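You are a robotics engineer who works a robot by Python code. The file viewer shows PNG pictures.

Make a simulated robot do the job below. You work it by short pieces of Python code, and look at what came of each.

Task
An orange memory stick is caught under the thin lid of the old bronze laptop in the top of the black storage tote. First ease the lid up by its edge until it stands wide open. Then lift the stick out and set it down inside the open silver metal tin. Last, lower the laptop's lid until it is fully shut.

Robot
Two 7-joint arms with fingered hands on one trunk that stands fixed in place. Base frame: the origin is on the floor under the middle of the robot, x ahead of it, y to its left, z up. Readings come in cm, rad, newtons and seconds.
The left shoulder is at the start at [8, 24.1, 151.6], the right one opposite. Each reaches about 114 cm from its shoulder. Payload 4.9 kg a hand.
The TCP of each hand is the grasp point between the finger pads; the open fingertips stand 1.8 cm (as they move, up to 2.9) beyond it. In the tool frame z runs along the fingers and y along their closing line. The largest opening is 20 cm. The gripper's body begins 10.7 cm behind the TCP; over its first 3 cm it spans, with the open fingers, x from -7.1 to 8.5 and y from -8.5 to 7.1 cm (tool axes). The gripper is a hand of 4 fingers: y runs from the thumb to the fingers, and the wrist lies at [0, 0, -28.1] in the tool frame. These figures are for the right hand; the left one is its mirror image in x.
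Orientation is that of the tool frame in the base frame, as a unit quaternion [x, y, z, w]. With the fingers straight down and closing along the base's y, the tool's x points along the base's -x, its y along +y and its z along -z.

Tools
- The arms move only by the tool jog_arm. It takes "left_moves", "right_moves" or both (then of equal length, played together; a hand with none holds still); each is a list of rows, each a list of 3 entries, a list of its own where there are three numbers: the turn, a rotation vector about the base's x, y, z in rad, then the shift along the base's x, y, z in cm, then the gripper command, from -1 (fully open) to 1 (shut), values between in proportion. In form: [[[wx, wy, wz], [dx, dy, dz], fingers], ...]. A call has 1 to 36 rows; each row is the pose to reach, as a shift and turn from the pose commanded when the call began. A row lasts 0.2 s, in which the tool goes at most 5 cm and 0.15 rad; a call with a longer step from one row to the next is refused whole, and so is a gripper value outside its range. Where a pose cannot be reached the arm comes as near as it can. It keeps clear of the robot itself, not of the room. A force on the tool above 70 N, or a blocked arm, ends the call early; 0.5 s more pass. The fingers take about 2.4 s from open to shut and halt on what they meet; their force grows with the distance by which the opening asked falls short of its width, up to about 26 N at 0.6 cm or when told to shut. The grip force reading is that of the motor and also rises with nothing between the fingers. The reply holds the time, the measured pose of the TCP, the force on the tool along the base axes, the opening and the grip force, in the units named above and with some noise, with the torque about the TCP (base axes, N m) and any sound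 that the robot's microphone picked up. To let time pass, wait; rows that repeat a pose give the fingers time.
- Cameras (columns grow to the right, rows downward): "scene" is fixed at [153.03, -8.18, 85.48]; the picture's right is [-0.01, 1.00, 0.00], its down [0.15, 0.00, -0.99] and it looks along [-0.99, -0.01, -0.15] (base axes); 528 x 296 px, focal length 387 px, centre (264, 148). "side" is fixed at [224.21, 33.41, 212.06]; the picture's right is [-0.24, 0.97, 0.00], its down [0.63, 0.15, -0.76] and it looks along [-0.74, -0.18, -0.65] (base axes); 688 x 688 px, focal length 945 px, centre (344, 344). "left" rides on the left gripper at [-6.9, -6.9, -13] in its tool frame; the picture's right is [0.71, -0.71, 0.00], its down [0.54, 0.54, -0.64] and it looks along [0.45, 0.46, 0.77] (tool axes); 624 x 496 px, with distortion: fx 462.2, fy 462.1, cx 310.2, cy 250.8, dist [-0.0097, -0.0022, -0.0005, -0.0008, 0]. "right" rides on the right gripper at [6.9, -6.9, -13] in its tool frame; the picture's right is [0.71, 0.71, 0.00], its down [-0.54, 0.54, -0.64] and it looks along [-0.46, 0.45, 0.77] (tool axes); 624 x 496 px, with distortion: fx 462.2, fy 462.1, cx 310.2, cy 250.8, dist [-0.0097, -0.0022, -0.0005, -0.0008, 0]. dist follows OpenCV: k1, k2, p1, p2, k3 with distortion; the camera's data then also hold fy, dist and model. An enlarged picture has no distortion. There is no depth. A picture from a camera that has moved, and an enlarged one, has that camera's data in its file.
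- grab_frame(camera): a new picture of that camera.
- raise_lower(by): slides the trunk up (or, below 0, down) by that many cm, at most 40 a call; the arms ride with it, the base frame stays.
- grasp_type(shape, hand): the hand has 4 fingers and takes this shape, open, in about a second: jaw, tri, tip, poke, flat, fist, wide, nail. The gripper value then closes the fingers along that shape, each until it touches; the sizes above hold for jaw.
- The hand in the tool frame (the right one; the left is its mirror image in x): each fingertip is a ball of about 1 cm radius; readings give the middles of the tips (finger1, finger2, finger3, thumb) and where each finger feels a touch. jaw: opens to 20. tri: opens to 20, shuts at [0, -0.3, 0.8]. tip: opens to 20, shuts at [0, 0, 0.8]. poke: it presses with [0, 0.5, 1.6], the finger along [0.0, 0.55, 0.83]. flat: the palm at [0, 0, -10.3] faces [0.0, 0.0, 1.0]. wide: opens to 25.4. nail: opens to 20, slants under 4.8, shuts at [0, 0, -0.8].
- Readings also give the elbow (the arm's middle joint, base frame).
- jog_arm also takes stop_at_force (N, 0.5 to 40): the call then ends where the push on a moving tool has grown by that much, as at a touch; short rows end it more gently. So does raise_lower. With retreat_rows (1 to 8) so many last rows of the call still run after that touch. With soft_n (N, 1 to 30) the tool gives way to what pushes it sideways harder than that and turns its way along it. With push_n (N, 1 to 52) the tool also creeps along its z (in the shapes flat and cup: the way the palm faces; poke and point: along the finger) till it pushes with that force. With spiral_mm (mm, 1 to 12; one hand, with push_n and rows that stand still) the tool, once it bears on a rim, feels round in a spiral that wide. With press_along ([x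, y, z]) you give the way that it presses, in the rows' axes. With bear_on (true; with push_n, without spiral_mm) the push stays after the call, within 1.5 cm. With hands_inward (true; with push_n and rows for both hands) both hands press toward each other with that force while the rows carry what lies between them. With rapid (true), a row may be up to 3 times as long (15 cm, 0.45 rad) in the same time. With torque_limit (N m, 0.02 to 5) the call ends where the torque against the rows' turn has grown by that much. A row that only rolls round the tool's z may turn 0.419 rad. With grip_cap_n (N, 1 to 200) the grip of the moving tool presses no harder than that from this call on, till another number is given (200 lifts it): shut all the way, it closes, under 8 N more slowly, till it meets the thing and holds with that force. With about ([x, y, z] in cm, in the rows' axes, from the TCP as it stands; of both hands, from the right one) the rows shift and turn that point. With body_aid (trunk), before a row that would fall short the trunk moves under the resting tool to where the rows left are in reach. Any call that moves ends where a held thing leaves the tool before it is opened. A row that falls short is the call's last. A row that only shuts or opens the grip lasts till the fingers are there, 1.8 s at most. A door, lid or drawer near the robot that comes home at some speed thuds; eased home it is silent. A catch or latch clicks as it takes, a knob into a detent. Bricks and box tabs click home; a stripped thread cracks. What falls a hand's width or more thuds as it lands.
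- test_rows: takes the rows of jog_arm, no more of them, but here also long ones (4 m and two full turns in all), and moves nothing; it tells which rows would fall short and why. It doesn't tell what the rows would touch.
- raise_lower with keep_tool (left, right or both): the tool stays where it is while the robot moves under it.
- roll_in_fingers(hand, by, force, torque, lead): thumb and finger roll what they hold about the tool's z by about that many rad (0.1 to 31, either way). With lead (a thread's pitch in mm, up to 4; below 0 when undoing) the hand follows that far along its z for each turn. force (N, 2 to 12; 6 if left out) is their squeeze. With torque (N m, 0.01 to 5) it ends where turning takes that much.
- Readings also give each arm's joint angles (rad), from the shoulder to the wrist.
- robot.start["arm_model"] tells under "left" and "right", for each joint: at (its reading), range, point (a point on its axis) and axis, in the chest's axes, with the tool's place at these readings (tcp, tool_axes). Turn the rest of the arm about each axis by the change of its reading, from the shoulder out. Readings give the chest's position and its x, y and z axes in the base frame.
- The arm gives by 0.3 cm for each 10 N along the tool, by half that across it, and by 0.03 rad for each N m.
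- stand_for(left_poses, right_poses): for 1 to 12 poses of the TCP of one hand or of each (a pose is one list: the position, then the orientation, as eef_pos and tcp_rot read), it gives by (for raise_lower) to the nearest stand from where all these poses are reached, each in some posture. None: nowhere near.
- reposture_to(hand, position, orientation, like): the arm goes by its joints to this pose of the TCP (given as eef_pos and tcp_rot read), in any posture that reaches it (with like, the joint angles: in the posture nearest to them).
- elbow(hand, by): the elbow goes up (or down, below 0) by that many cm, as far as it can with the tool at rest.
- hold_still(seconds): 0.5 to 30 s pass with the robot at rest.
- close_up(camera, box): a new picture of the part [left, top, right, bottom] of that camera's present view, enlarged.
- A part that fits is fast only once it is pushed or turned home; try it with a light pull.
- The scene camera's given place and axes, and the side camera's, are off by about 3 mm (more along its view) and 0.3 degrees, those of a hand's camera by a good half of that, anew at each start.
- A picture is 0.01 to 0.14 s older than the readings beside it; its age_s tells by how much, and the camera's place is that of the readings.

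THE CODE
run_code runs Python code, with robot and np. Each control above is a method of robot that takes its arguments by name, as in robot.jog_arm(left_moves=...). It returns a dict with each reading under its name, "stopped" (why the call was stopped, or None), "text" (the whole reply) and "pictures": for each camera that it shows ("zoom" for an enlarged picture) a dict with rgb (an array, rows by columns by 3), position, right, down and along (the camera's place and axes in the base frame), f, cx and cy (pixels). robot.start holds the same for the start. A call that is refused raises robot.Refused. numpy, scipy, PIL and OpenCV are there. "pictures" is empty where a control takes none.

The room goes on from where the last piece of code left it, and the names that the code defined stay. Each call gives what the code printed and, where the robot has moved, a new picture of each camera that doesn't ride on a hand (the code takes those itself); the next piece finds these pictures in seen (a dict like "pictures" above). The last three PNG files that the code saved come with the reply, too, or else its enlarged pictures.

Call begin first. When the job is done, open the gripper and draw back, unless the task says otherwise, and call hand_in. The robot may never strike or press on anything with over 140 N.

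Request:
begin()

```text
The code runs in /workdir/runs/start0.
time_s: 0.0
left_eef_pos: [49.34, 6.37, 91.79]
left_tcp_rot: [0.0, 1.0, 0.0, -0.001]
left_wrist_force: [0.1, 0.1, 0.0]
left_torque: [0.01, 0.03, 0.02]
left_grip_width: 20.02
left_gripper_force: 0.1
left_shape: jaw
left_fingertips: [[-11.0, -0.06, 0.81], [0.02, 10.93, 0.85], [11.03, -0.05, 0.74], [-0.06, -11.02, 0.84]]
left_joint angles: [-0.305, 0.019, -0.103, 1.95, 0.002, -1.967, 1.979]
left_elbow: [12.58, 22.25, 106.99]
right_eef_pos: [50.76, -29.29, 86.87]
right_tcp_rot: [0.0, 1.0, 0.001, -0.001]
right_wrist_force: [0.2, -0.5, -0.9]
right_torque: [0.01, 0.01, -0.01]
right_grip_width: 20.01
right_gripper_force: 0.0
right_shape: jaw
right_fingertips: [[10.98, -0.01, 0.72], [0.02, 10.9, 0.81], [-10.93, 0.01, 0.82], [0.01, -11.04, 0.85]]
right_joint angles: [-0.003, -0.045, 0.119, 1.897, 0.005, -1.85, -1.684]
right_elbow: [10.17, -24.66, 106.68]
trunk travel left (down, up): [-53.4, 30.6]
chest position: [0.45, -0.04, 152.47]
chest axes: [[1.0, -0.0002, -0.0026], [0.0002, 1.0, 0.0006], [0.0026, -0.0006, 1.0]]
at 0 s; pictures: scene, side
```

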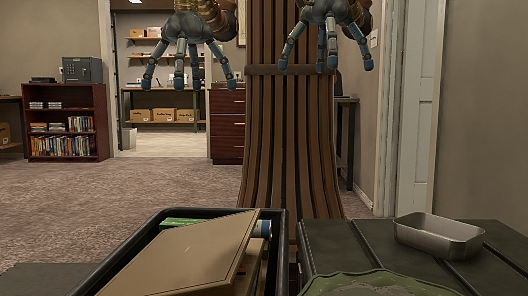

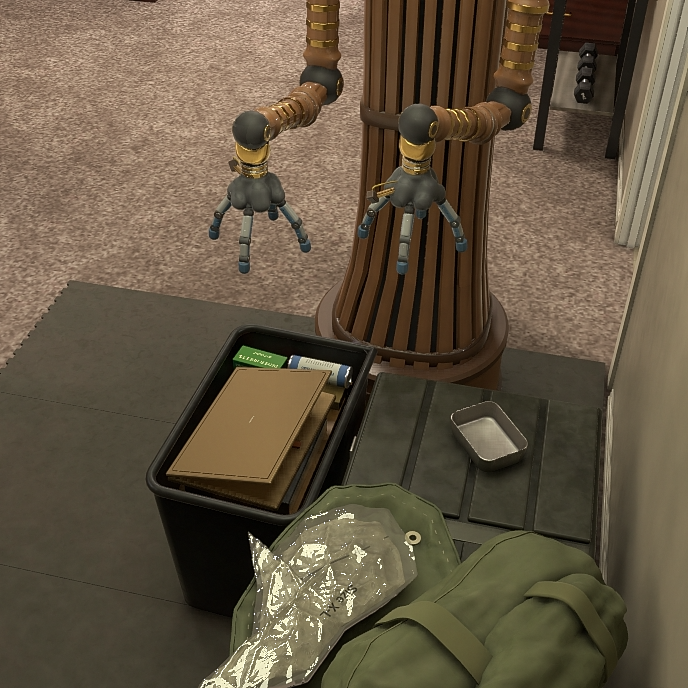

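```python
from PIL import Image
import numpy as np
def save(p,name):
    Image.fromarray(np.asarray(p['rgb']).astype(np.uint8)).save(name)
print(robot.start.keys())
print(robot.start['arm_model'])
r=robot.close_up(camera='side',box=[140,310,390,560]); save(r['pictures']['zoom'],'a.png')
r=robot.close_up(camera='scene',box=[90,180,300,296]); save(r['pictures']['zoom'],'b.png')
r=robot.grab_frame(camera='right'); save(r['pictures']['right'],'c.png')
print({k:v for k,v in r['pictures']['right'].items() if k!='rgb'})
```

```text
dict_keys(['stopped', 'text', 'time_s', 'left_eef_pos', 'left_tcp_rot', 'left_wrist_force', 'left_torque', 'left_grip_width', 'left_gripper_force', 'left_shape', 'left_fingertips', 'left_joint angles', 'left_elbow', 'right_eef_pos', 'right_tcp_rot', 'right_wrist_force', 'right_torque', 'right_grip_width', 'right_gripper_force', 'right_shape', 'right_fingertips', 'right_joint angles', 'right_elbow', 'trunk travel left (down, up)', 'chest position', 'chest axes', 'pictures', 'arm_model'])
{'left': {'at': [-0.30631, 0.01937, -0.1021, 1.95006, 0.0014, -1.96786, 1.97955], 'range': [[-1.8675, 1.8675], [-1.15192, 2.16421], [-2.56563, 2.56563], [0.03491, 2.56563], [-2.86234, 2.86234], [-2.00713, 2.00713], [-3.00197, 3.00197]], 'point': [[7.58, 24.19, 10.15], [7.61, 24.18, -0.88], [7.89, 24.09, -14.29], [12.35, 22.25, -45.5], [24.99, 16.78, -44.15], [48.7, 6.49, -33.19], [48.73, 6.48, -40.19]], 'axis': [[-0.0026, 0.0006, 1.0], [-0.3015, -0.9535, -0.0002], [-0.021, 0.0064, 0.9998], [-0.3971, -0.9178, -0.0025], [-0.8445, 0.3665, -0.3904], [-0.3976, -0.9176, -0.0012], [-0.0042, 0.0005, 1.0]], 'slides': [False, False, False, False, False, False, False], 'tcp': [48.81, 6.47, -61.26], 'tool_axes': [[-1.0, 0.0002, -0.0042], [0.0002, 1.0, -0.0005], [0.0042, -0.0005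, -1.0]]}, 'right': {'at': [-0.00279, -0.04573, 0.11903, 1.89717, 0.00576, -1.85022, -1.68494], 'range': [[-1.8675, 1.8675], [-1.15192, 2.16421], [-2.56563, 2.56563], [0.03491, 2.56563], [-2.86234, 2.86234], [-2.00713, 2.00713], [-3.00197, 3.00197]], 'point': [[7.58, -24.0, 10.18], [7.61, -24.01, -0.85], [7.03, -24.02, -14.26], [9.79, -24.52, -45.71], [23.54, -26.13, -45.98], [50.31, -29.21, -38.13], [50.34, -29.21, -45.13]], 'axis': [[0.0026, -0.0006, -1.0], [0.0027, -1.0, 0.0006], [-0.0431, -0.0007, -0.9991], [-0.1159, -0.9932, 0.0057], [0.9537, -0.1097, 0.2799], [-0.1144, -0.9934, 0.0002], [0.0041, -0.0007, -1.0]], 'slides': [False, False, False, False, False, False, False], 'tcp': [50.43, -29.23, -66.2], 'tool_axes': [[-1.0, 0.0005, -0.0041], [0.0005, 1.0, -0.0007], [0.0041, -0.0007, -1.0]]}}
{'position': array([ 44.05, -36.13,  99.79]), 'right': array([-0.7062,  0.708 ,  0.0014]), 'down': array([0.5431, 0.5404, 0.6427]), 'along': array([ 0.4543,  0.4545, -0.7662]), 'f': 462.2, 'cx': 310.2, 'cy': 250.8, 'fy': 462.1, 'dist': array([-0.0097, -0.0022, -0.0005, -0.0008,  0.    ]), 'model': 'radial', 'age_s': 0.082}
at 0 s; pictures: a.png, b.png, c.png
```

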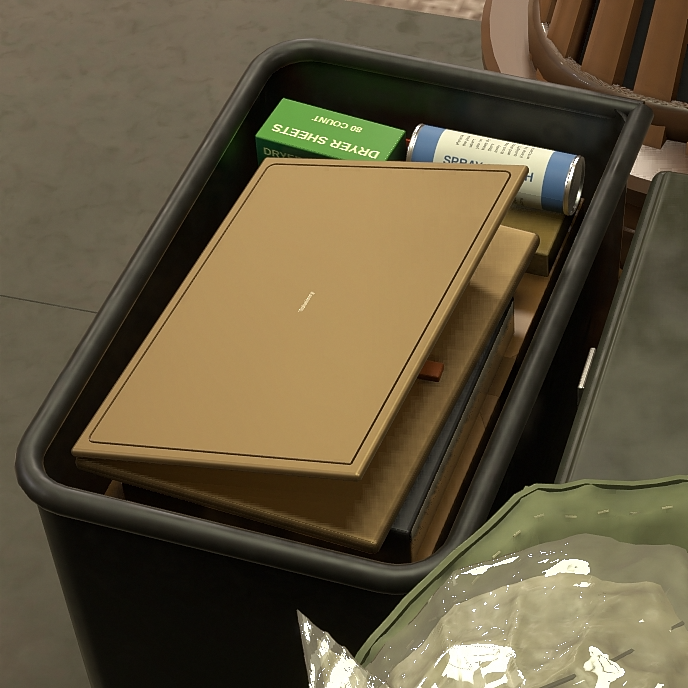

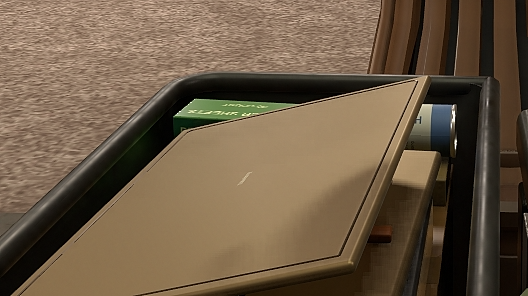

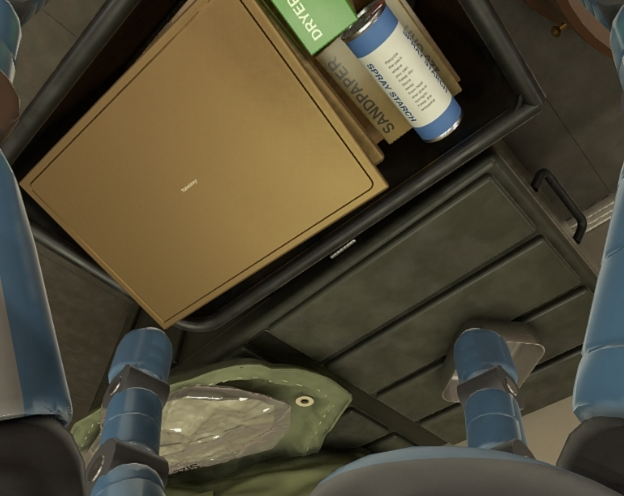

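```python
import cv2, pickle
from scipy.spatial.transform import Rotation as Rot
np.set_printoptions(precision=3,suppress=True,linewidth=160)
P={}
def grab(cam,name=None,box=None):
    if box is None:
        r=robot.grab_frame(camera=cam); p=r['pictures'][cam]
    else:
        r=robot.close_up(camera=cam,box=box); p=r['pictures']['zoom']
    if name:
        P[name]=p; save(p,name+'.png')
    return p
def ray(p,uv):
    fx=p['f']; fy=p.get('fy',fx)
    if p.get('dist') is not None and np.any(np.asarray(p['dist'])!=0):
        K=np.array([[fx,0,p['cx']],[0,fy,p['cy']],[0,0,1.]])
        x,y=cv2.undistortPoints(np.array([[uv]],float),K,np.asarray(p['dist'],float))[0,0]
    else:
        x=(uv[0]-p['cx'])/fx; y=(uv[1]-p['cy'])/fy
    d=np.asarray(p['right'])*x+np.asarray(p['down'])*y+np.asarray(p['along'])
    return np.asarray(p['position'],float),d/np.linalg.norm(d)
def proj(p,X):
    X=np.atleast_2d(X)-np.asarray(p['position'])
    c=np.stack([X@np.asarray(p['right']),X@np.asarray(p['down']),X@np.asarray(p['along'])],1)
    fx=p['f']; fy=p.get('fy',fx)
    K=np.array([[fx,0,p['cx']],[0,fy,p['cy']],[0,0,1.]])
    d=np.asarray(p['dist'],float) if p.get('dist') is not None else np.zeros(5)
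    return cv2.projectPoints(c,np.zeros(3),np.zeros(3),K,d)[0][:,0]
def tri(*obs):
    A=np.zeros((3,3));b=np.zeros(3);rs=[]
    for n,uv in obs:
        o,d=ray(P[n],uv); M=np.eye(3)-np.outer(d,d); A+=M;b+=M@o; rs.append((o,M))
    X=np.linalg.solve(A,b)
    return X,[round(float(np.linalg.norm(M@(X-o))),2) for o,M in rs]
def onz(n,uv,z):
    o,d=ray(P[n],uv); return o+d*(z-o[2])/d[2]
grab('side','s0',[140,310,390,560]); grab('scene','c0',[90,180,300,296]); grab('right','r0'); 
grab('left','l0')
for k in P: print(k,{a:b for a,b in P[k].items() if a!='rgb'},P[k]['rgb'].shape)
print('lid front near robot',tri(('s0',(529,166)),('c0',(431,76)),('r0',(388,186))))
print('lid front far',tri(('s0',(360,475)),('c0',(355,263)),('r0',(165,328))))
print('lid back far',tri(('s0',(72,452)),('r0',(19,184))))
print('lid back near',tri(('s0',(262,158)),('c0',(183,130))))
print('stick',tri(('s0',(441,372)),('c0',(391,230))))
print('base front near',tri(('s0',(538,236)),('c0',(440,154)),('r0',(383,157))))
```

```text
s0 {'position': array([224.21,  33.41, 212.06]), 'right': array([-0.237,  0.971,  0.   ]), 'down': array([ 0.634,  0.155, -0.757]), 'along': array([-0.736, -0.18 , -0.653]), 'f': 2601.0, 'cx': 561.4, 'cy': 93.6, 'age_s': 0.074} (688, 688, 3)
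c0 {'position': array([153.03,  -8.18,  85.48]), 'right': array([-0.014,  1.   ,  0.   ]), 'down': array([ 0.153,  0.002, -0.988]), 'along': array([-0.988, -0.014, -0.153]), 'f': 973.6, 'cx': 437.5, 'cy': -76.1, 'age_s': 0.077} (296, 528, 3)
r0 {'position': array([ 44.05, -36.13,  99.79]), 'right': array([-0.706,  0.708,  0.001]), 'down': array([0.543, 0.54 , 0.643]), 'along': array([ 0.454,  0.455, -0.766]), 'f': 462.2, 'cx': 310.2, 'cy': 250.8, 'fy': 462.1, 'dist': array([-0.01 , -0.002, -0.001, -0.001,  0.   ]), 'model': 'radial', 'age_s': 0.082} (496, 624, 3)
l0 {'position': array([ 56.21,  -0.5 , 104.75]), 'right': array([-0.707, -0.707,  0.   ]), 'down': array([-0.541,  0.541,  0.644]), 'along': array([-0.455,  0.455, -0.765]), 'f': 462.2, 'cx': 310.2, 'cy': 250.8, 'fy': 462.1, 'dist': array([-0.01 , -0.002, -0.001, -0.001,  0.   ]), 'model': 'radial', 'age_s': 0.09} (496, 624, 3)
lid front near robot (array([ 57.628, -10.181,  55.078]), [0.1, 0.04, 0.07])
lid front far (array([ 96.029, -14.231,  55.138]), [0.04, 0.09, 0.06])
lid back far (array([ 93.515, -40.433,  48.03 ]), [0.03, 0.03])
lid back near (array([ 55.59 , -36.448,  48.483]), [0.18, 0.18])
stick (array([ 77.76 , -13.017,  48.351]), [0.03, 0.03])
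base front near (array([57.859, -9.278, 46.845]), [0.17, 0.06, 0.12])
at 0 s; pictures: c0.png, r0.png, l0.png
```

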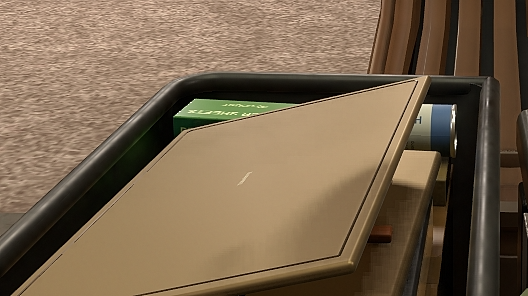

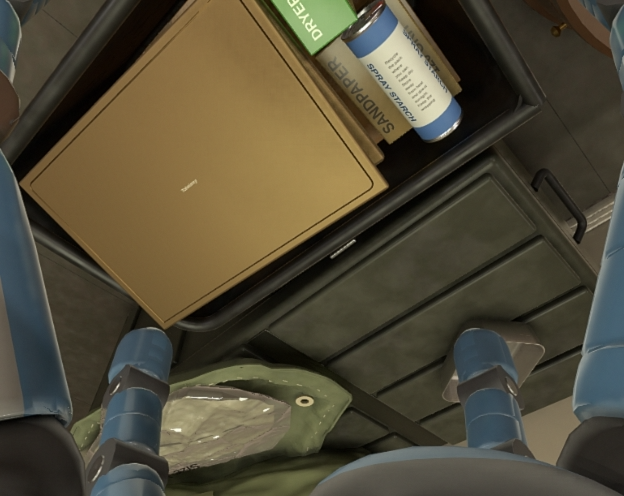

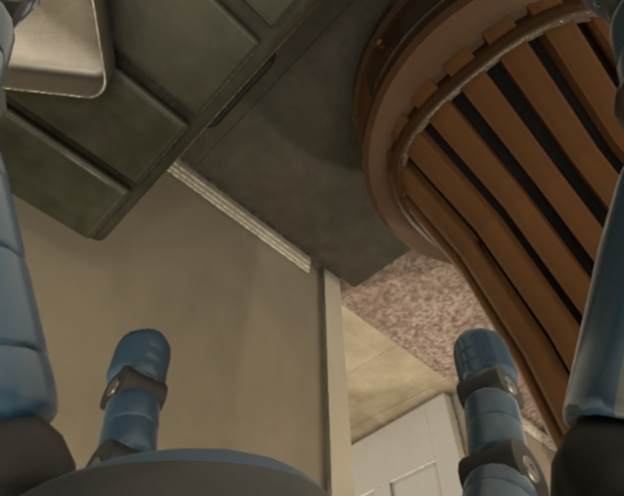

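```python
grab('side','s1',[430,380,550,500]); grab('scene','c1',[380,195,500,275]); grab('side','s2',[255,405,345,495])
print('rim corner near/+y',tri(('s0',(652,104)),('c0',(498,79)),('r0',(542,100))))
print('crate corner',tri(('s0',(660,173)),('r0',(497,148))))
```

```text
rim corner near/+y (array([39.859, -2.703, 48.916]), [0.02, 0.32, 0.31])
crate corner (array([46.888, -0.205, 46.915]), [0.2, 0.2])
at 0 s; pictures: s1.png, c1.png, s2.png
```

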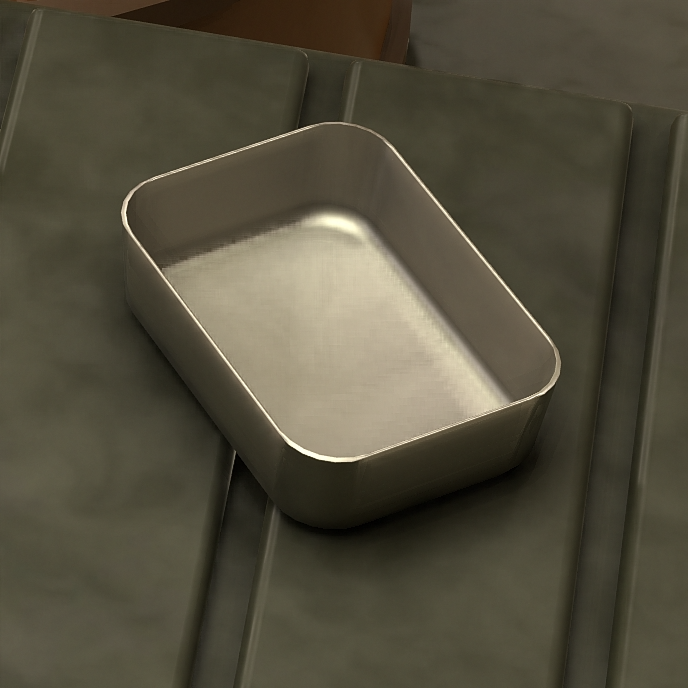

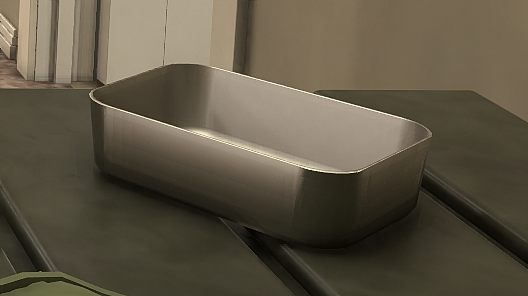

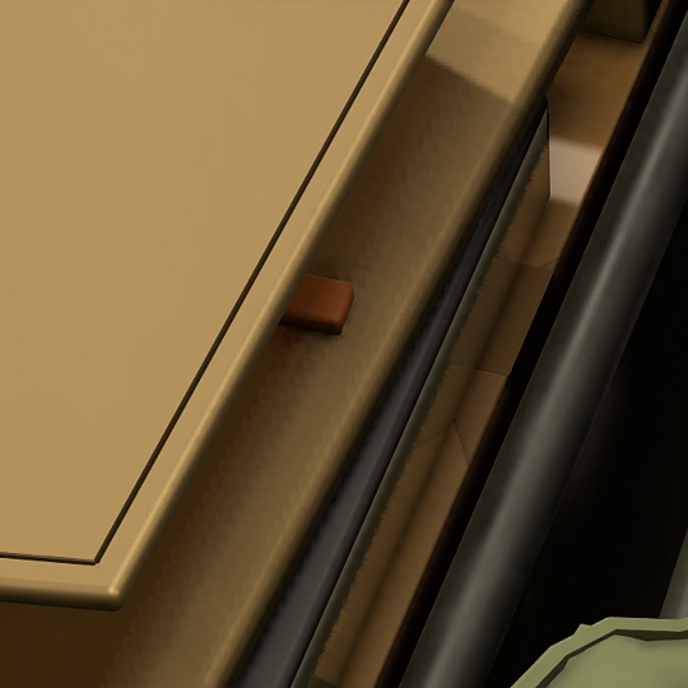

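```python
S={}
def upd(r):
    S.update({k:v for k,v in r.items() if k not in('pictures',)}); return r
upd(robot.start)
def pose(h): return np.array(S[h+'_eef_pos'],float),Rot.from_quat(S[h+'_tcp_rot'])
def brief(h):
    print(h,'pos',S[h+'_eef_pos'],'q',S[h+'_tcp_rot'],'F',S[h+'_wrist_force'],'T',S[h+'_torque'],'w',S[h+'_grip_width'],'gf',S[h+'_gripper_force'],'stop',S['stopped'])
G={'left':-1.,'right':-1.}
def mkrows(h,p,R=None,g=None,step=3.5,astep=0.12,extra=0):
    p0,R0=pose(h); p=np.array(p,float)
    w=np.zeros(3) if R is None else (R*R0.inv()).as_rotvec()
    n=int(max(1,np.ceil(np.linalg.norm(p-p0)/step),np.ceil(np.linalg.norm(w)/astep)))
    g=G[h] if g is None else g
    rows=[[(w*i/n).tolist(),((p-p0)*i/n).tolist(),float(g)] for i in range(1,n+1)]
    return rows+[rows[-1]]*extra
def move(h,p,R=None,g=None,step=3.5,astep=0.12,extra=0,quiet=False,**kw):
    rows=mkrows(h,p,R,g,step,astep,extra)
    if g is not None: G[h]=g
    assert len(rows)<=36,len(rows)
    r=upd(robot.jog_arm(**{h+'_moves':rows},**kw))
    if not quiet: brief(h)
    return r
def test(h,p,R=None):
    r=robot.test_rows(**{h+'_moves':mkrows(h,p,R,step=5,astep=0.15)}); print(r['text'])
print('tin',tri(('s1',(122,215)),('c1',(90,94))),tri(('s1',(560,365)),('c1',(431,134))))
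r=upd(robot.raise_lower(by=-35,keep_tool='both')); print(r['text'])
r=upd(robot.grasp_type(shape='poke',hand='left')); print(r['text'])
r=upd(robot.grasp_type(shape='nail',hand='right')); print(r['text'])
grab('scene','t1',[120,0,400,157])
grab('side','t2',[190,90,490,390])
```

```text
tin (array([66.884, 20.593, 55.197]), [0.22, 0.22]) (array([70.982, 39.055, 54.612]), [0.3, 0.3])
time_s: 0.9
left_eef_pos: [49.22, 6.51, 91.82]
left_tcp_rot: [0.0, 1.0, 0.001, -0.001]
left_wrist_force: [1.3, 0.3, 0.5]
left_torque: [0.0, 0.01, 0.0]
left_grip_width: 20.02
left_gripper_force: 0.1
left_shape: jaw
left_fingertips: [[-11.0, -0.06, 0.81], [0.02, 10.93, 0.85], [11.03, -0.05, 0.74], [-0.06, -11.02, 0.84]]
left_joint angles: [-0.279, 0.024, -0.129, 1.965, 0.002, -1.988, 1.981]
left_elbow: [13.01, 22.04, 106.17]
left hand out of reach, approached as far as the arm can: row 1
right_eef_pos: [50.96, -29.27, 86.82]
right_tcp_rot: [0.0, 1.0, 0.001, -0.001]
right_wrist_force: [-0.3, 0.4, 0.3]
right_torque: [0.01, 0.0, -0.04]
right_grip_width: 20.01
right_gripper_force: 0.1
right_shape: jaw
right_fingertips: [[10.98, -0.01, 0.72], [0.02, 10.9, 0.81], [-10.93, 0.01, 0.82], [0.01, -11.04, 0.85]]
right_joint angles: [-0.002, -0.042, 0.119, 1.911, 0.005, -1.869, -1.686]
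right_elbow: [10.14, -24.51, 105.92]
trunk travel left (down, up): [-52.6, 31.4]
chest position: [0.42, -0.11, 151.73]
chest axes: [[1.0, 0.0, -0.0027], [0.0, 1.0, 0.0005], [0.0027, -0.0005, 1.0]]
time_s: 2.5
left_eef_pos: [49.22, 6.46, 91.81]
left_tcp_rot: [0.0, 1.0, 0.001, -0.001]
left_wrist_force: [0.6, 0.6, 0.2]
left_torque: [0.03, 0.02, 0.0]
left_grip_width: 0.0
left_gripper_force: 0.1
left_shape: poke
left_fingertips: [[-3.28, -0.04, -3.51], [-0.02, 3.29, -3.55], [3.31, -0.01, -3.45], [0.06, 0.04, 0.9]]
left_joint angles: [-0.281, 0.024, -0.129, 1.963, 0.002, -1.988, 1.981]
left_elbow: [12.9, 22.12, 106.15]
right_eef_pos: [50.94, -29.27, 86.8]
right_tcp_rot: [0.0, 1.0, 0.002, -0.001]
right_wrist_force: [0.5, 0.1, -0.3]
right_torque: [-0.05, 0.0, 0.0]
right_grip_width: 20.01
right_gripper_force: 0.1
right_shape: jaw
right_fingertips: [[10.98, -0.01, 0.72], [0.02, 10.9, 0.81], [-10.93, 0.01, 0.82], [0.01, -11.04, 0.85]]
right_joint angles: [-0.002, -0.042, 0.119, 1.911, 0.005, -1.869, -1.686]
right_elbow: [10.15, -24.6, 106.0]
trunk travel left (down, up): [-52.6, 31.4]
chest position: [0.41, -0.12, 151.73]
chest axes: [[1.0, 0.0, -0.0026], [0.0, 1.0, 0.0006], [0.0026, -0.0006, 1.0]]
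time_s: 3.4
left_eef_pos: [49.21, 6.46, 91.81]
left_tcp_rot: [0.0, 1.0, 0.001, -0.001]
left_wrist_force: [-0.9, 0.2, -0.7]
left_torque: [0.0, 0.01, 0.03]
left_grip_width: 0.0
left_gripper_force: 0.1
left_shape: poke
left_fingertips: [[-3.35, 0.04, -3.8], [-0.03, 3.3, -3.87], [3.5, -0.09, -3.93], [0.0, 0.04, 0.83]]
left_joint angles: [-0.281, 0.024, -0.129, 1.963, 0.002, -1.988, 1.981]
left_elbow: [12.68, 22.1, 106.07]
right_eef_pos: [50.95, -29.27, 86.8]
right_tcp_rot: [0.0, 1.0, 0.002, -0.001]
right_wrist_force: [-0.5, 0.1, -0.1]
right_torque: [0.04, 0.04, 0.03]
right_grip_width: 20.01
right_gripper_force: 0.1
right_shape: nail
right_fingertips: [[14.39, 0.09, -1.17], [0.02, 10.9, 0.81], [-14.42, -0.01, -1.19], [0.01, -11.04, 0.85]]
right_joint angles: [-0.002, -0.042, 0.119, 1.911, 0.005, -1.869, -1.686]
right_elbow: [10.15, -24.6, 106.0]
trunk travel left (down, up): [-52.6, 31.4]
chest position: [0.41, -0.11, 151.73]
chest axes: [[1.0, 0.0, -0.0026], [0.0, 1.0, 0.0006], [0.0026, -0.0006, 1.0]]
at 3 s; pictures: scene, side, t1.png, t2.png
```

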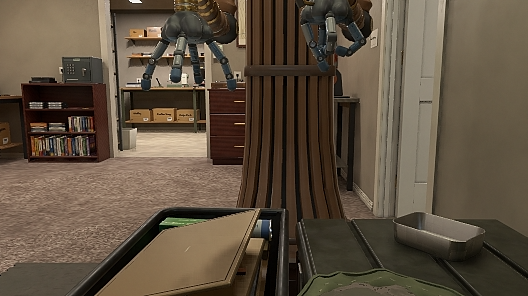

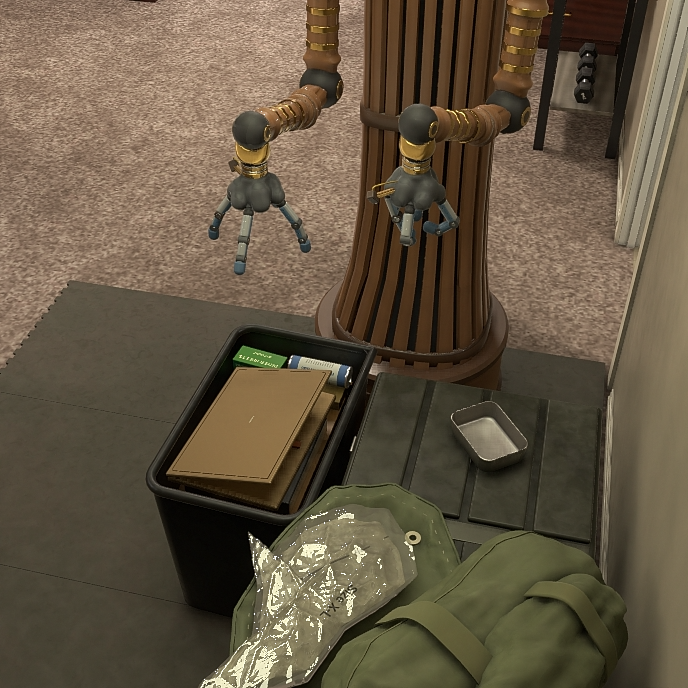

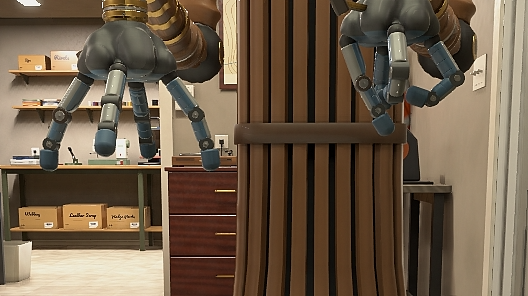

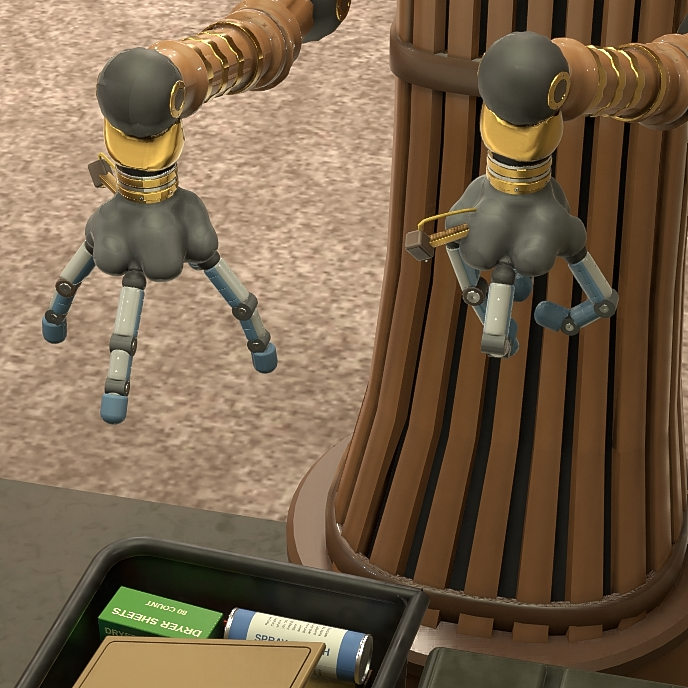

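```python
yaw=np.arctan2(-4.05,38.4); e=np.array([np.cos(yaw),np.sin(yaw),0]); n=np.array([-e[1],e[0],0]); up=np.array([0,0,1.])
def Rhook(al,yw=0):
    z=-n*np.sin(al)-up*np.cos(al); y=-n*np.cos(al)+up*np.sin(al); x=np.cross(y,z)
    return Rot.from_rotvec([0,0,yw])*Rot.from_matrix(np.stack([x,y,z],1))
H0=np.array([55.3,-36.3,47.6])
def arc(th,s,rad=25.): return H0+e*s+rad*(n*np.cos(th)+up*np.sin(th))
for s in (10,14,19):
  for al in (45,55):
    ps=[list(arc(np.radians(t),s))+list(Rhook(np.radians(al)).as_quat()) for t in (10,30,60,90,110,120)]
    ps.append(list(arc(np.radians(10),s)+n*8)+list(Rhook(np.radians(al)).as_quat()))
    print(s,al,robot.stand_for(left_poses=[[float(v) for v in p] for p in ps])['text'])
```

```text
10 45 by: -50.0
10 55 by: -50.0
14 45 by: None
14 55 by: None
19 45 by: None
19 55 by: None
at 3 s; pictures: scene, side
```

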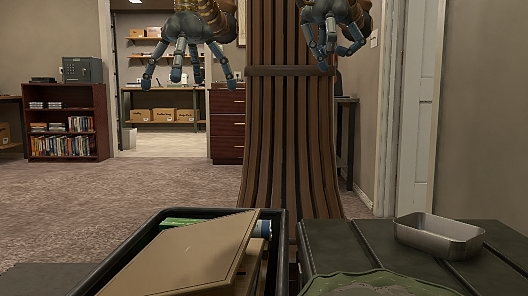

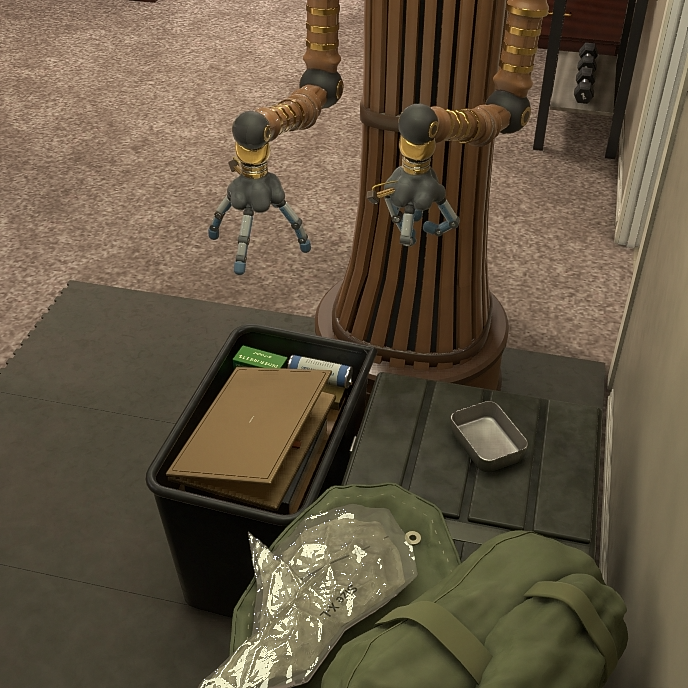

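```python
def sf(h,ps): return robot.stand_for(**{h+'_poses':[[float(v) for v in list(p)+list(R.as_quat())] for p,R in ps]})['text']
for s in (12,17):
  for yw in (20,35):
    al=50
    R=Rhook(np.radians(al),np.radians(yw))
    ps=[(arc(np.radians(t),s),R) for t in (10,30,60,90,110,120)]+[(arc(np.radians(10),s)+n*8,R)]
    print(s,yw,sf('left',ps))
Rdown=Rot.from_quat([0,1,0,0])
for h in ('left','right'):
  for a in (90,-90):
    R=Rot.from_rotvec([0,0,np.radians(a)])*Rdown
    print(h,a,sf(h,[([77.5,-16,48],R),([77.5,-16,62],R)]),sf(h,[([69,30,50],R),([69,30,62],R)]))
```

```text
12 20 by: -50.0
12 35 by: -50.0
17 20 by: -50.0
17 35 by: -50.0
left 90 by: None by: -40.0
left -90 by: None by: -40.0
right 90 by: -50.0 by: None
right -90 by: -50.0 by: None
at 3 s; pictures: scene, side
```

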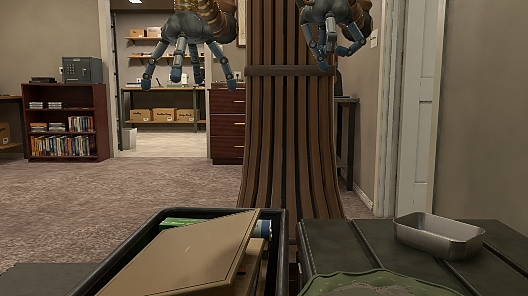

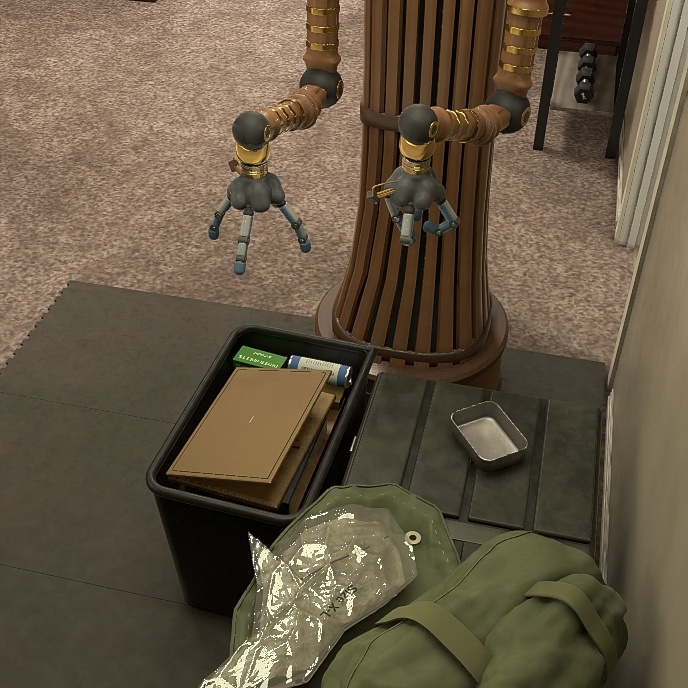

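```python
from scipy.optimize import least_squares
AM=robot.start['arm_model']
def fk(h,q,chest=None,pts=False):
    m=AM[h]; R=np.eye(3); t=np.zeros(3); J=[]
    for i in range(7):
        a=np.array(m['axis'][i]); a/=np.linalg.norm(a); p=np.array(m['point'][i])
        J.append(R@p+t)
        Ri=cv2.Rodrigues(a*(q[i]-m['at'][i]))[0]
        t=R@(p-Ri@p)+t; R=R@Ri
    c=np.array(S['chest position'] if chest is None else chest); C=np.array(S['chest axes']).T
    pos=c+C@(R@np.array(m['tcp'])+t); Rt=C@R@np.array(m['tool_axes']).T
    if pts: return pos,Rt,np.array([c+C@j for j in J])
    return pos,Rt
def ik(h,p,R,q0,chest=None,wq=0.02):
    rg=np.array(AM[h]['range']); Rm=R.as_matrix(); q0=np.clip(q0,rg[:,0]+.03,rg[:,1]-.03)
    def f(q):
        a,b=fk(h,q,chest); return np.r_[a-p,30*cv2.Rodrigues(b@Rm.T)[0].ravel(),wq*(q-q0)]
    s=least_squares(f,q0,bounds=(rg[:,0]+.02,rg[:,1]-.02)); return s.x,np.linalg.norm(s.fun[:6])
for h in ('left','right'):
    print(fk(h,S[h+'_joint angles'])[0],S[h+'_eef_pos'])
    for q4 in (0.035,0.3,0.6,1.0):
        q=np.array(S[h+'_joint angles']); q[3]=q4; J=fk(h,q,pts=True)[2]; print(q4,np.linalg.norm(J[5]-J[1]))
for cz in (111.7,101.7):
  ch=[0.4,-0.1,cz]
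  for a in (90,-90):
    R=Rot.from_rotvec([0,0,np.radians(a)])*Rdown
    q,er=ik('right',np.array([77.5,-16,48]),R,np.array([0,-1,0,1,0,-1.5,-1.68-np.radians(a)*-1]),ch); print(cz,a,q,er,fk('right',q,ch,True)[2][3])
```

```text
[48.969  6.415 91.061] [49.21, 6.46, 91.81]
0.035 86.13435565967015
0.3 86.27534449489025
0.6 84.61354225366648
1.0 79.459648486477
[ 50.659 -29.321  86.104] [50.95, -29.27, 86.8]
0.035 86.13867791822132
0.3 86.2796478871857
0.6 84.61773717838783
1.0 79.46355965820317
111.7 90 [ 0.196  0.65  -0.591  1.076  0.345 -1.635 -2.823] 8.314998360615624e-06 [ 37.69  -27.643  77.291]
111.7 -90 [-0.038  0.598 -0.142  1.076  0.08  -1.668  0.164] 6.282401079694994e-06 [ 36.518 -22.432  76.149]
101.7 90 [ 0.166  0.665 -0.477  1.269  0.301 -1.864 -2.831] 6.640026611099627e-06 [ 38.406 -27.26   67.9  ]
101.7 -90 [-0.037  0.627 -0.131  1.268  0.081 -1.89   0.169] 1.3236353385614235e-05 [ 37.538 -22.475  67.011]
at 3 s; pictures: none, as the robot has not moved
```

```python
ch=[0.4,-0.1,103.]
R=Rhook(np.radians(50),np.radians(25))
q=np.array([0,0.5,0,1.5,0,-1,-1.])
for p in [arc(np.radians(10),14)+n*10+up*15,arc(np.radians(10),14)+n*8]+[arc(np.radians(t),14) for t in (10,30,60,90,110,120)]:
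    q,er=ik('left',p,R,q,ch); J=fk('left',q,ch,True)[2]; print(p,q,round(er,3),J[3],J[5])
Rp=Rot.from_rotvec([0,0,np.radians(-35)])*Rot.from_rotvec([0,np.radians(-45),0])*Rdown
print(Rp.as_matrix()[:,2])
q,er=ik('right',np.array([56,-68,70.]),Rp,np.array(S['right_joint angles']),ch); J=fk('right',q,ch,True)[2]; print(q,er,J[3],J[5])
test('right',[56,-68,118.7],Rp)
pL=arc(np.radians(10),14)+n*10+up*15
test('left',pL+up*48.7,R)
print((R*pose('left')[1].inv()).as_rotvec())
```

```text
[72.854 -3.339 66.941] [-0.027  0.443 -0.122  1.776  0.802 -1.659 -0.777] 0.0 [30.877 22.96  63.476] [65.853 16.997 84.979]
[72.644 -5.328 51.941] [-0.083  0.318 -0.094  1.574  0.773 -1.415 -0.992] 0.0 [25.802 22.215 60.919] [65.642 15.008 69.979]
[ 71.805 -13.284  51.941] [-0.164  0.341 -0.167  1.544  0.729 -1.31  -0.882] 0.0 [26.459 20.331 61.339] [64.803  7.052 69.979]
[ 71.494 -16.237  60.1  ] [-0.155  0.414 -0.245  1.648  0.708 -1.397 -0.711] 0.0 [29.27  19.753 62.791] [64.493  4.099 78.138]
[ 70.534 -25.337  69.251] [-0.242  0.573 -0.333  1.653  0.662 -1.422 -0.473] 0.0 [34.419 16.165 66.661] [63.534 -5.001 87.289]
[ 69.223 -37.768  72.6  ] [-0.297  0.769 -0.561  1.476  0.667 -1.269 -0.246] 0.0 [39.527 12.139 72.431] [ 62.225 -17.432  90.639]
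[ 68.326 -46.272  71.092] [-0.418  0.867 -0.605  1.267  0.652 -1.128 -0.188] 0.0 [40.22   7.186 75.768] [ 61.328 -25.936  89.132]
[ 67.912 -50.199  69.251] [-0.485  0.91  -0.617  1.135  0.652 -1.04  -0.183] 0.0 [39.956  4.529 77.332] [ 60.914 -29.864  87.29 ]
[ 0.579 -0.406 -0.707]
[ 0.381  0.309  0.473  2.185  0.058 -1.699 -1.82 ] 3.4589312962552827e-06 [ 23.196 -32.232  60.634] [ 39.738 -56.612  89.845]
every row is in reach
right fingertips at the last pose, as now bent (base frame): [[46.8, -61.7, 109.4], [62.6, -59.4, 118.1], [63.5, -73.3, 129.8], [50.0, -77.3, 118.2]]
every row is in reach
left fingertips at the last pose, as now bent (base frame): [[68.7, -1.7, 118.1], [72.6, -2.7, 120.7], [75.1, 0.5, 118.1], [73.0, -4.0, 115.1]]
[ 0.197 -1.196 -2.571]
at 3 s; pictures: scene, side
```

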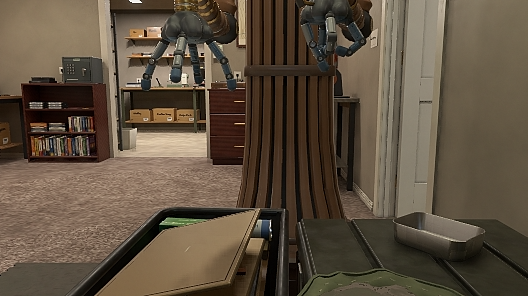

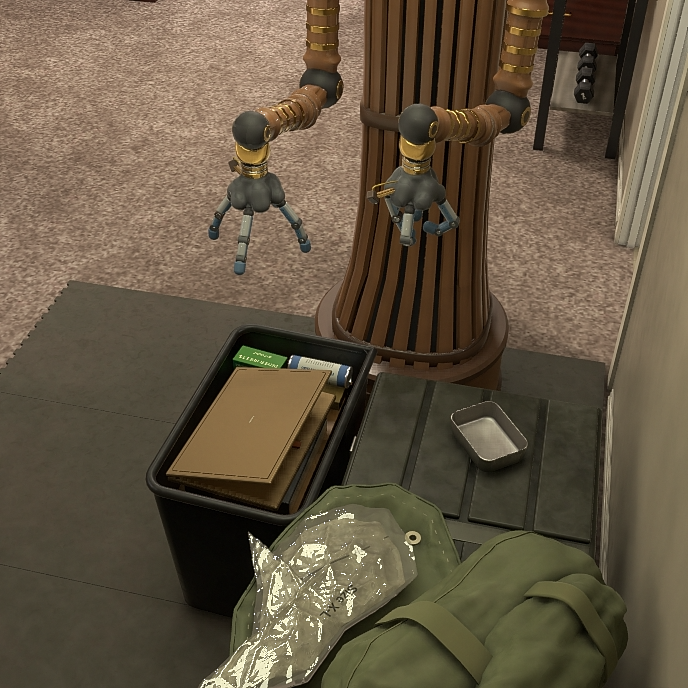

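```python
RH=R
move('right',[56,-68,118.7],Rp)
move('left',pL+up*48.7,RH)
print(S['left_joint angles'],S['right_joint angles'])
r=upd(robot.raise_lower(by=-30)); print(r['text'])
grab('left','l1'); 
```

```text
right pos [55.91, -67.91, 118.71] q [0.278, 0.881, -0.117, 0.365] F [-0.2, 0.3, -0.1] T [-0.02, -0.01, 0.05] w 19.97 gf 0.1 stop None
left pos [72.75, -3.23, 115.68] q [0.894, 0.15, 0.067, 0.416] F [-1.2, -0.3, 0.3] T [0.04, -0.01, -0.01] w 0.0 gf 0.0 stop None
[-0.054, 0.429, -0.086, 1.78, 0.791, -1.665, -0.792] [0.391, 0.283, 0.464, 2.197, 0.07, -1.684, -1.813]
time_s: 17.3
left_eef_pos: [72.7, -3.19, 85.54]
left_tcp_rot: [0.894, 0.15, 0.067, 0.416]
left_wrist_force: [-0.8, 1.2, -0.1]
left_torque: [0.01, -0.02, 0.0]
left_grip_width: 0.0
left_gripper_force: 0.1
left_shape: poke
left_fingertips: [[-3.35, 0.04, -3.8], [-0.03, 3.3, -3.87], [3.5, -0.09, -3.93], [0.0, 0.04, 0.83]]
left_joint angles: [-0.051, 0.426, -0.087, 1.78, 0.792, -1.665, -0.794]
left_elbow: [30.3, 22.44, 81.8]
right_eef_pos: [55.77, -67.85, 88.88]
right_tcp_rot: [0.278, 0.881, -0.117, 0.365]
right_wrist_force: [0.2, -0.2, 0.2]
right_torque: [0.01, 0.01, -0.02]
right_grip_width: 19.97
right_gripper_force: 0.2
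right_shape: nail
right_fingertips: [[14.5, 0.03, -1.16], [0.02, 10.9, 0.81], [-14.41, -0.03, -1.25], [0.01, -11.04, 0.85]]
right_joint angles: [0.375, 0.283, 0.48, 2.196, 0.066, -1.681, -1.817]
right_elbow: [22.27, -31.58, 79.19]
trunk travel left (down, up): [-22.6, 61.4]
chest position: [0.45, -0.16, 121.82]
chest axes: [[1.0, 0.0, -0.0036], [0.0, 1.0, 0.0012], [0.0036, -0.0012, 1.0]]
at 17 s; pictures: scene, side, l1.png
```

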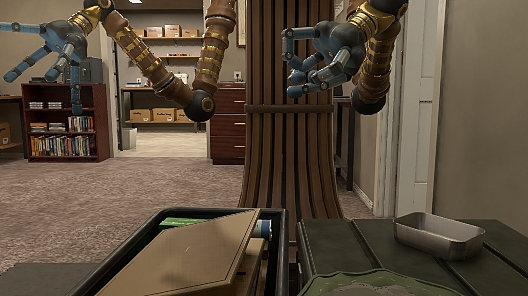

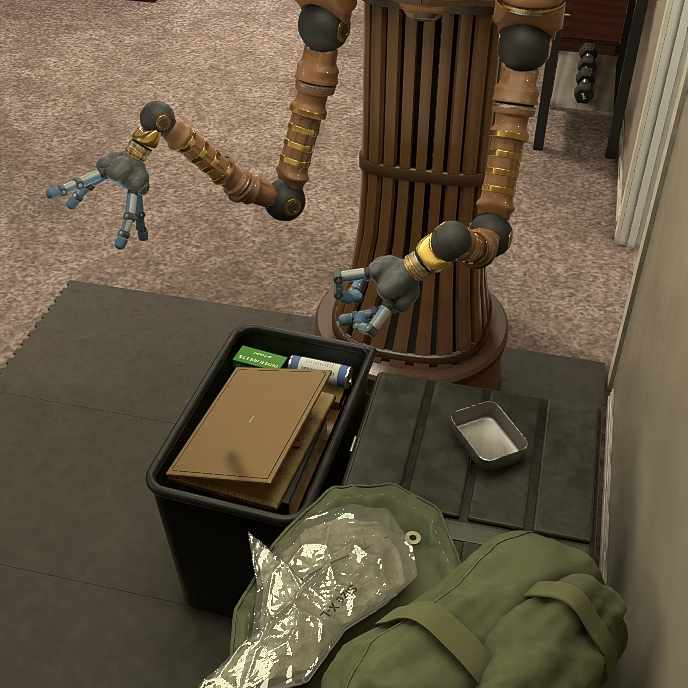

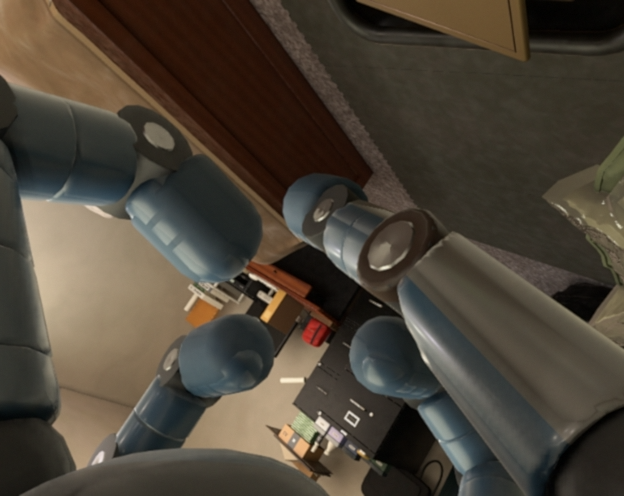

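```python
r=upd(robot.raise_lower(by=-18.7,stop_at_force=8)); brief('left'); brief('right'); print(S['left_elbow'],S['right_elbow'],S['chest position'])
grab('left','l2'); grab('right','r2')
move('left',arc(np.radians(10),14)+n*9+up*5,RH,step=2,stop_at_force=6)
grab('left','l3');
```

```text
left pos [72.77, -3.41, 66.79] q [0.894, 0.15, 0.067, 0.416] F [-0.6, -0.6, 0.8] T [0.04, -0.03, 0.03] w 0.0 gf 0.0 stop None
right pos [55.86, -67.83, 69.97] q [0.278, 0.881, -0.117, 0.365] F [-0.2, -0.1, -0.1] T [0.04, 0.0, 0.02] w 19.97 gf 0.1 stop None
[30.3, 22.71, 63.2] [22.41, -31.65, 60.16] [0.4, -0.05, 103.1]
left pos [72.77, -4.09, 57.11] q [0.894, 0.149, 0.07, 0.416] F [-0.3, -0.1, -0.1] T [-0.03, 0.0, 0.01] w 0.0 gf 0.0 stop None
at 34 s; pictures: scene, side, l2.png, r2.png, l3.png
```

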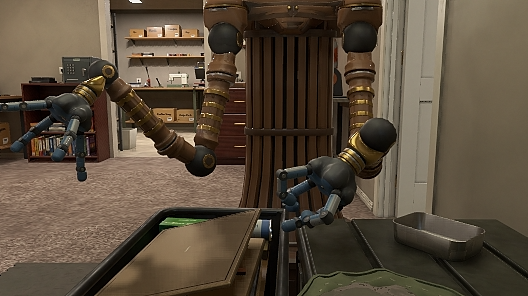

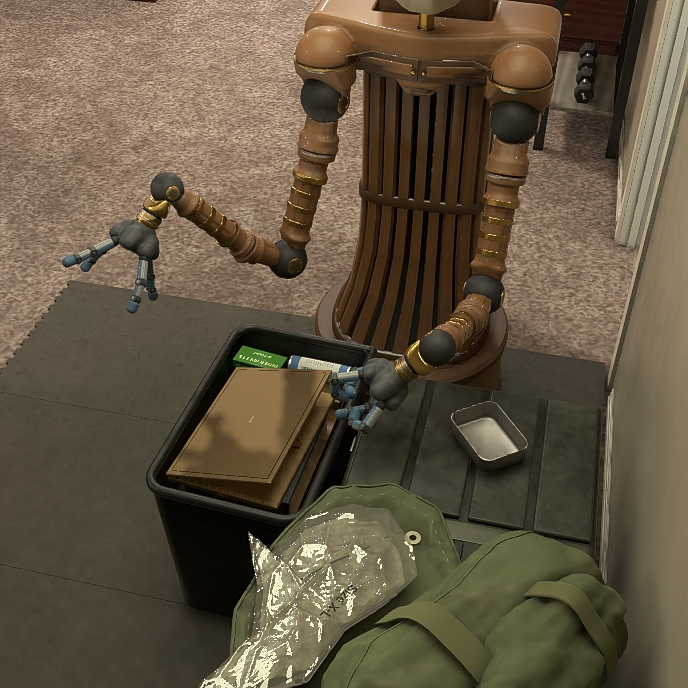

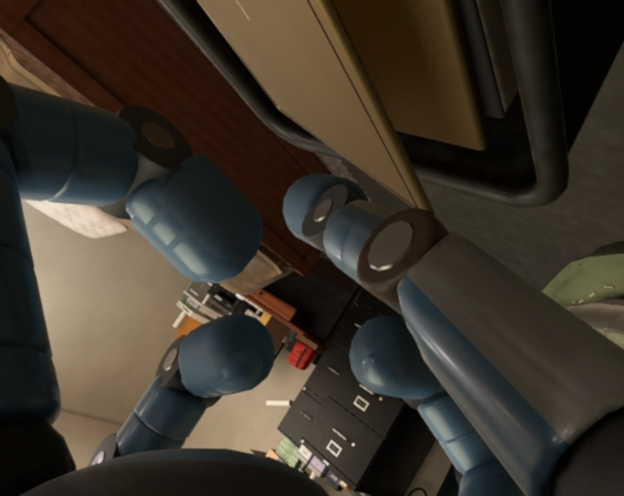

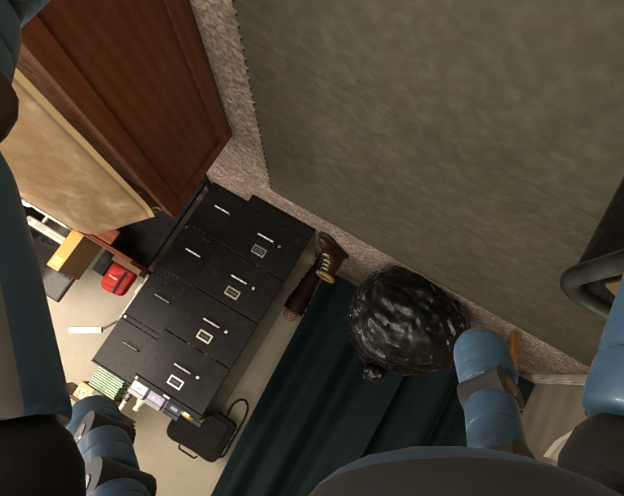

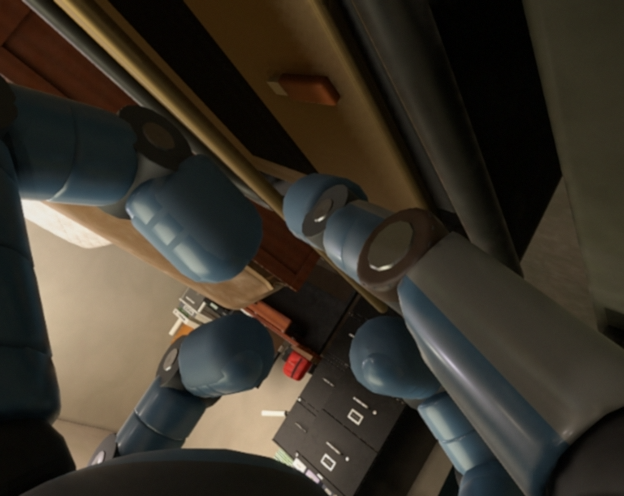

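```python
print('cam',P['l3']['position'])
print('stick end',tri(('s2',(348,307)),('c0',(391,230)),('l3',(333,90))))
print('base far front corner',tri(('s0',(378,543)),('l2',(484,149))))
print('lid far front corner',tri(('s0',(360,475)),('c0',(355,263)),('r0',(165,328)),('l1',(527,58))))
print('tin by r0',tri(('s1',(330,123)),('r0',(545,347))))
for z in (47,49,51,53,55):
    print(z,[onz('s1',u,z)[:2] for u in [(122,215),(560,365),(335,123),(335,461)]],[onz('c1',u,z)[:2] for u in [(90,94),(431,134),(180,64),(335,172)]])
grab('scene','t1',[210,130,400,280])
grab('side','t2',[280,320,450,490])
```

```text
cam [61.67  7.1  60.01]
stick end (array([ 77.106, -13.09 ,  47.847]), [0.15, 0.17, 0.07])
base far front corner (array([ 95.971, -13.249,  47.098]), [0.07, 0.07])
lid far front corner (array([ 95.843, -14.312,  55.05 ]), [0.09, 0.15, 0.18, 0.24])
tin by r0 (array([58.961, 28.636, 55.188]), [0.62, 0.62])
47 [array([58.872, 20.108]), array([63.236, 39.136]), array([51.085, 28.256]), array([70.795, 30.721])] [array([43.062, 28.297]), array([51.48 , 50.636]), array([35.383, 38.307]), array([58.773, 40.11 ])]
49 [array([60.875, 20.269]), array([65.187, 39.067]), array([53.183, 28.319]), array([72.654, 30.753])] [array([48.777, 26.401]), array([56.758, 47.579]), array([41.498, 35.89 ]), array([63.672, 37.6  ])]
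51 [array([62.878, 20.43 ]), array([67.137, 38.998]), array([55.281, 28.381]), array([74.513, 30.786])] [array([54.493, 24.505]), array([62.036, 44.522]), array([47.613, 33.474]), array([68.571, 35.09 ])]
53 [array([64.882, 20.591]), array([69.088, 38.928]), array([57.379, 28.444]), array([76.371, 30.818])] [array([60.208, 22.609]), array([67.315, 41.465]), array([53.727, 31.058]), array([73.47, 32.58])]
55 [array([66.885, 20.752]), array([71.038, 38.859]), array([59.476, 28.506]), array([78.23 , 30.851])] [array([65.924, 20.713]), array([72.593, 38.408]), array([59.842, 28.642]), array([78.369, 30.07 ])]
at 34 s; pictures: t1.png, t2.png
```

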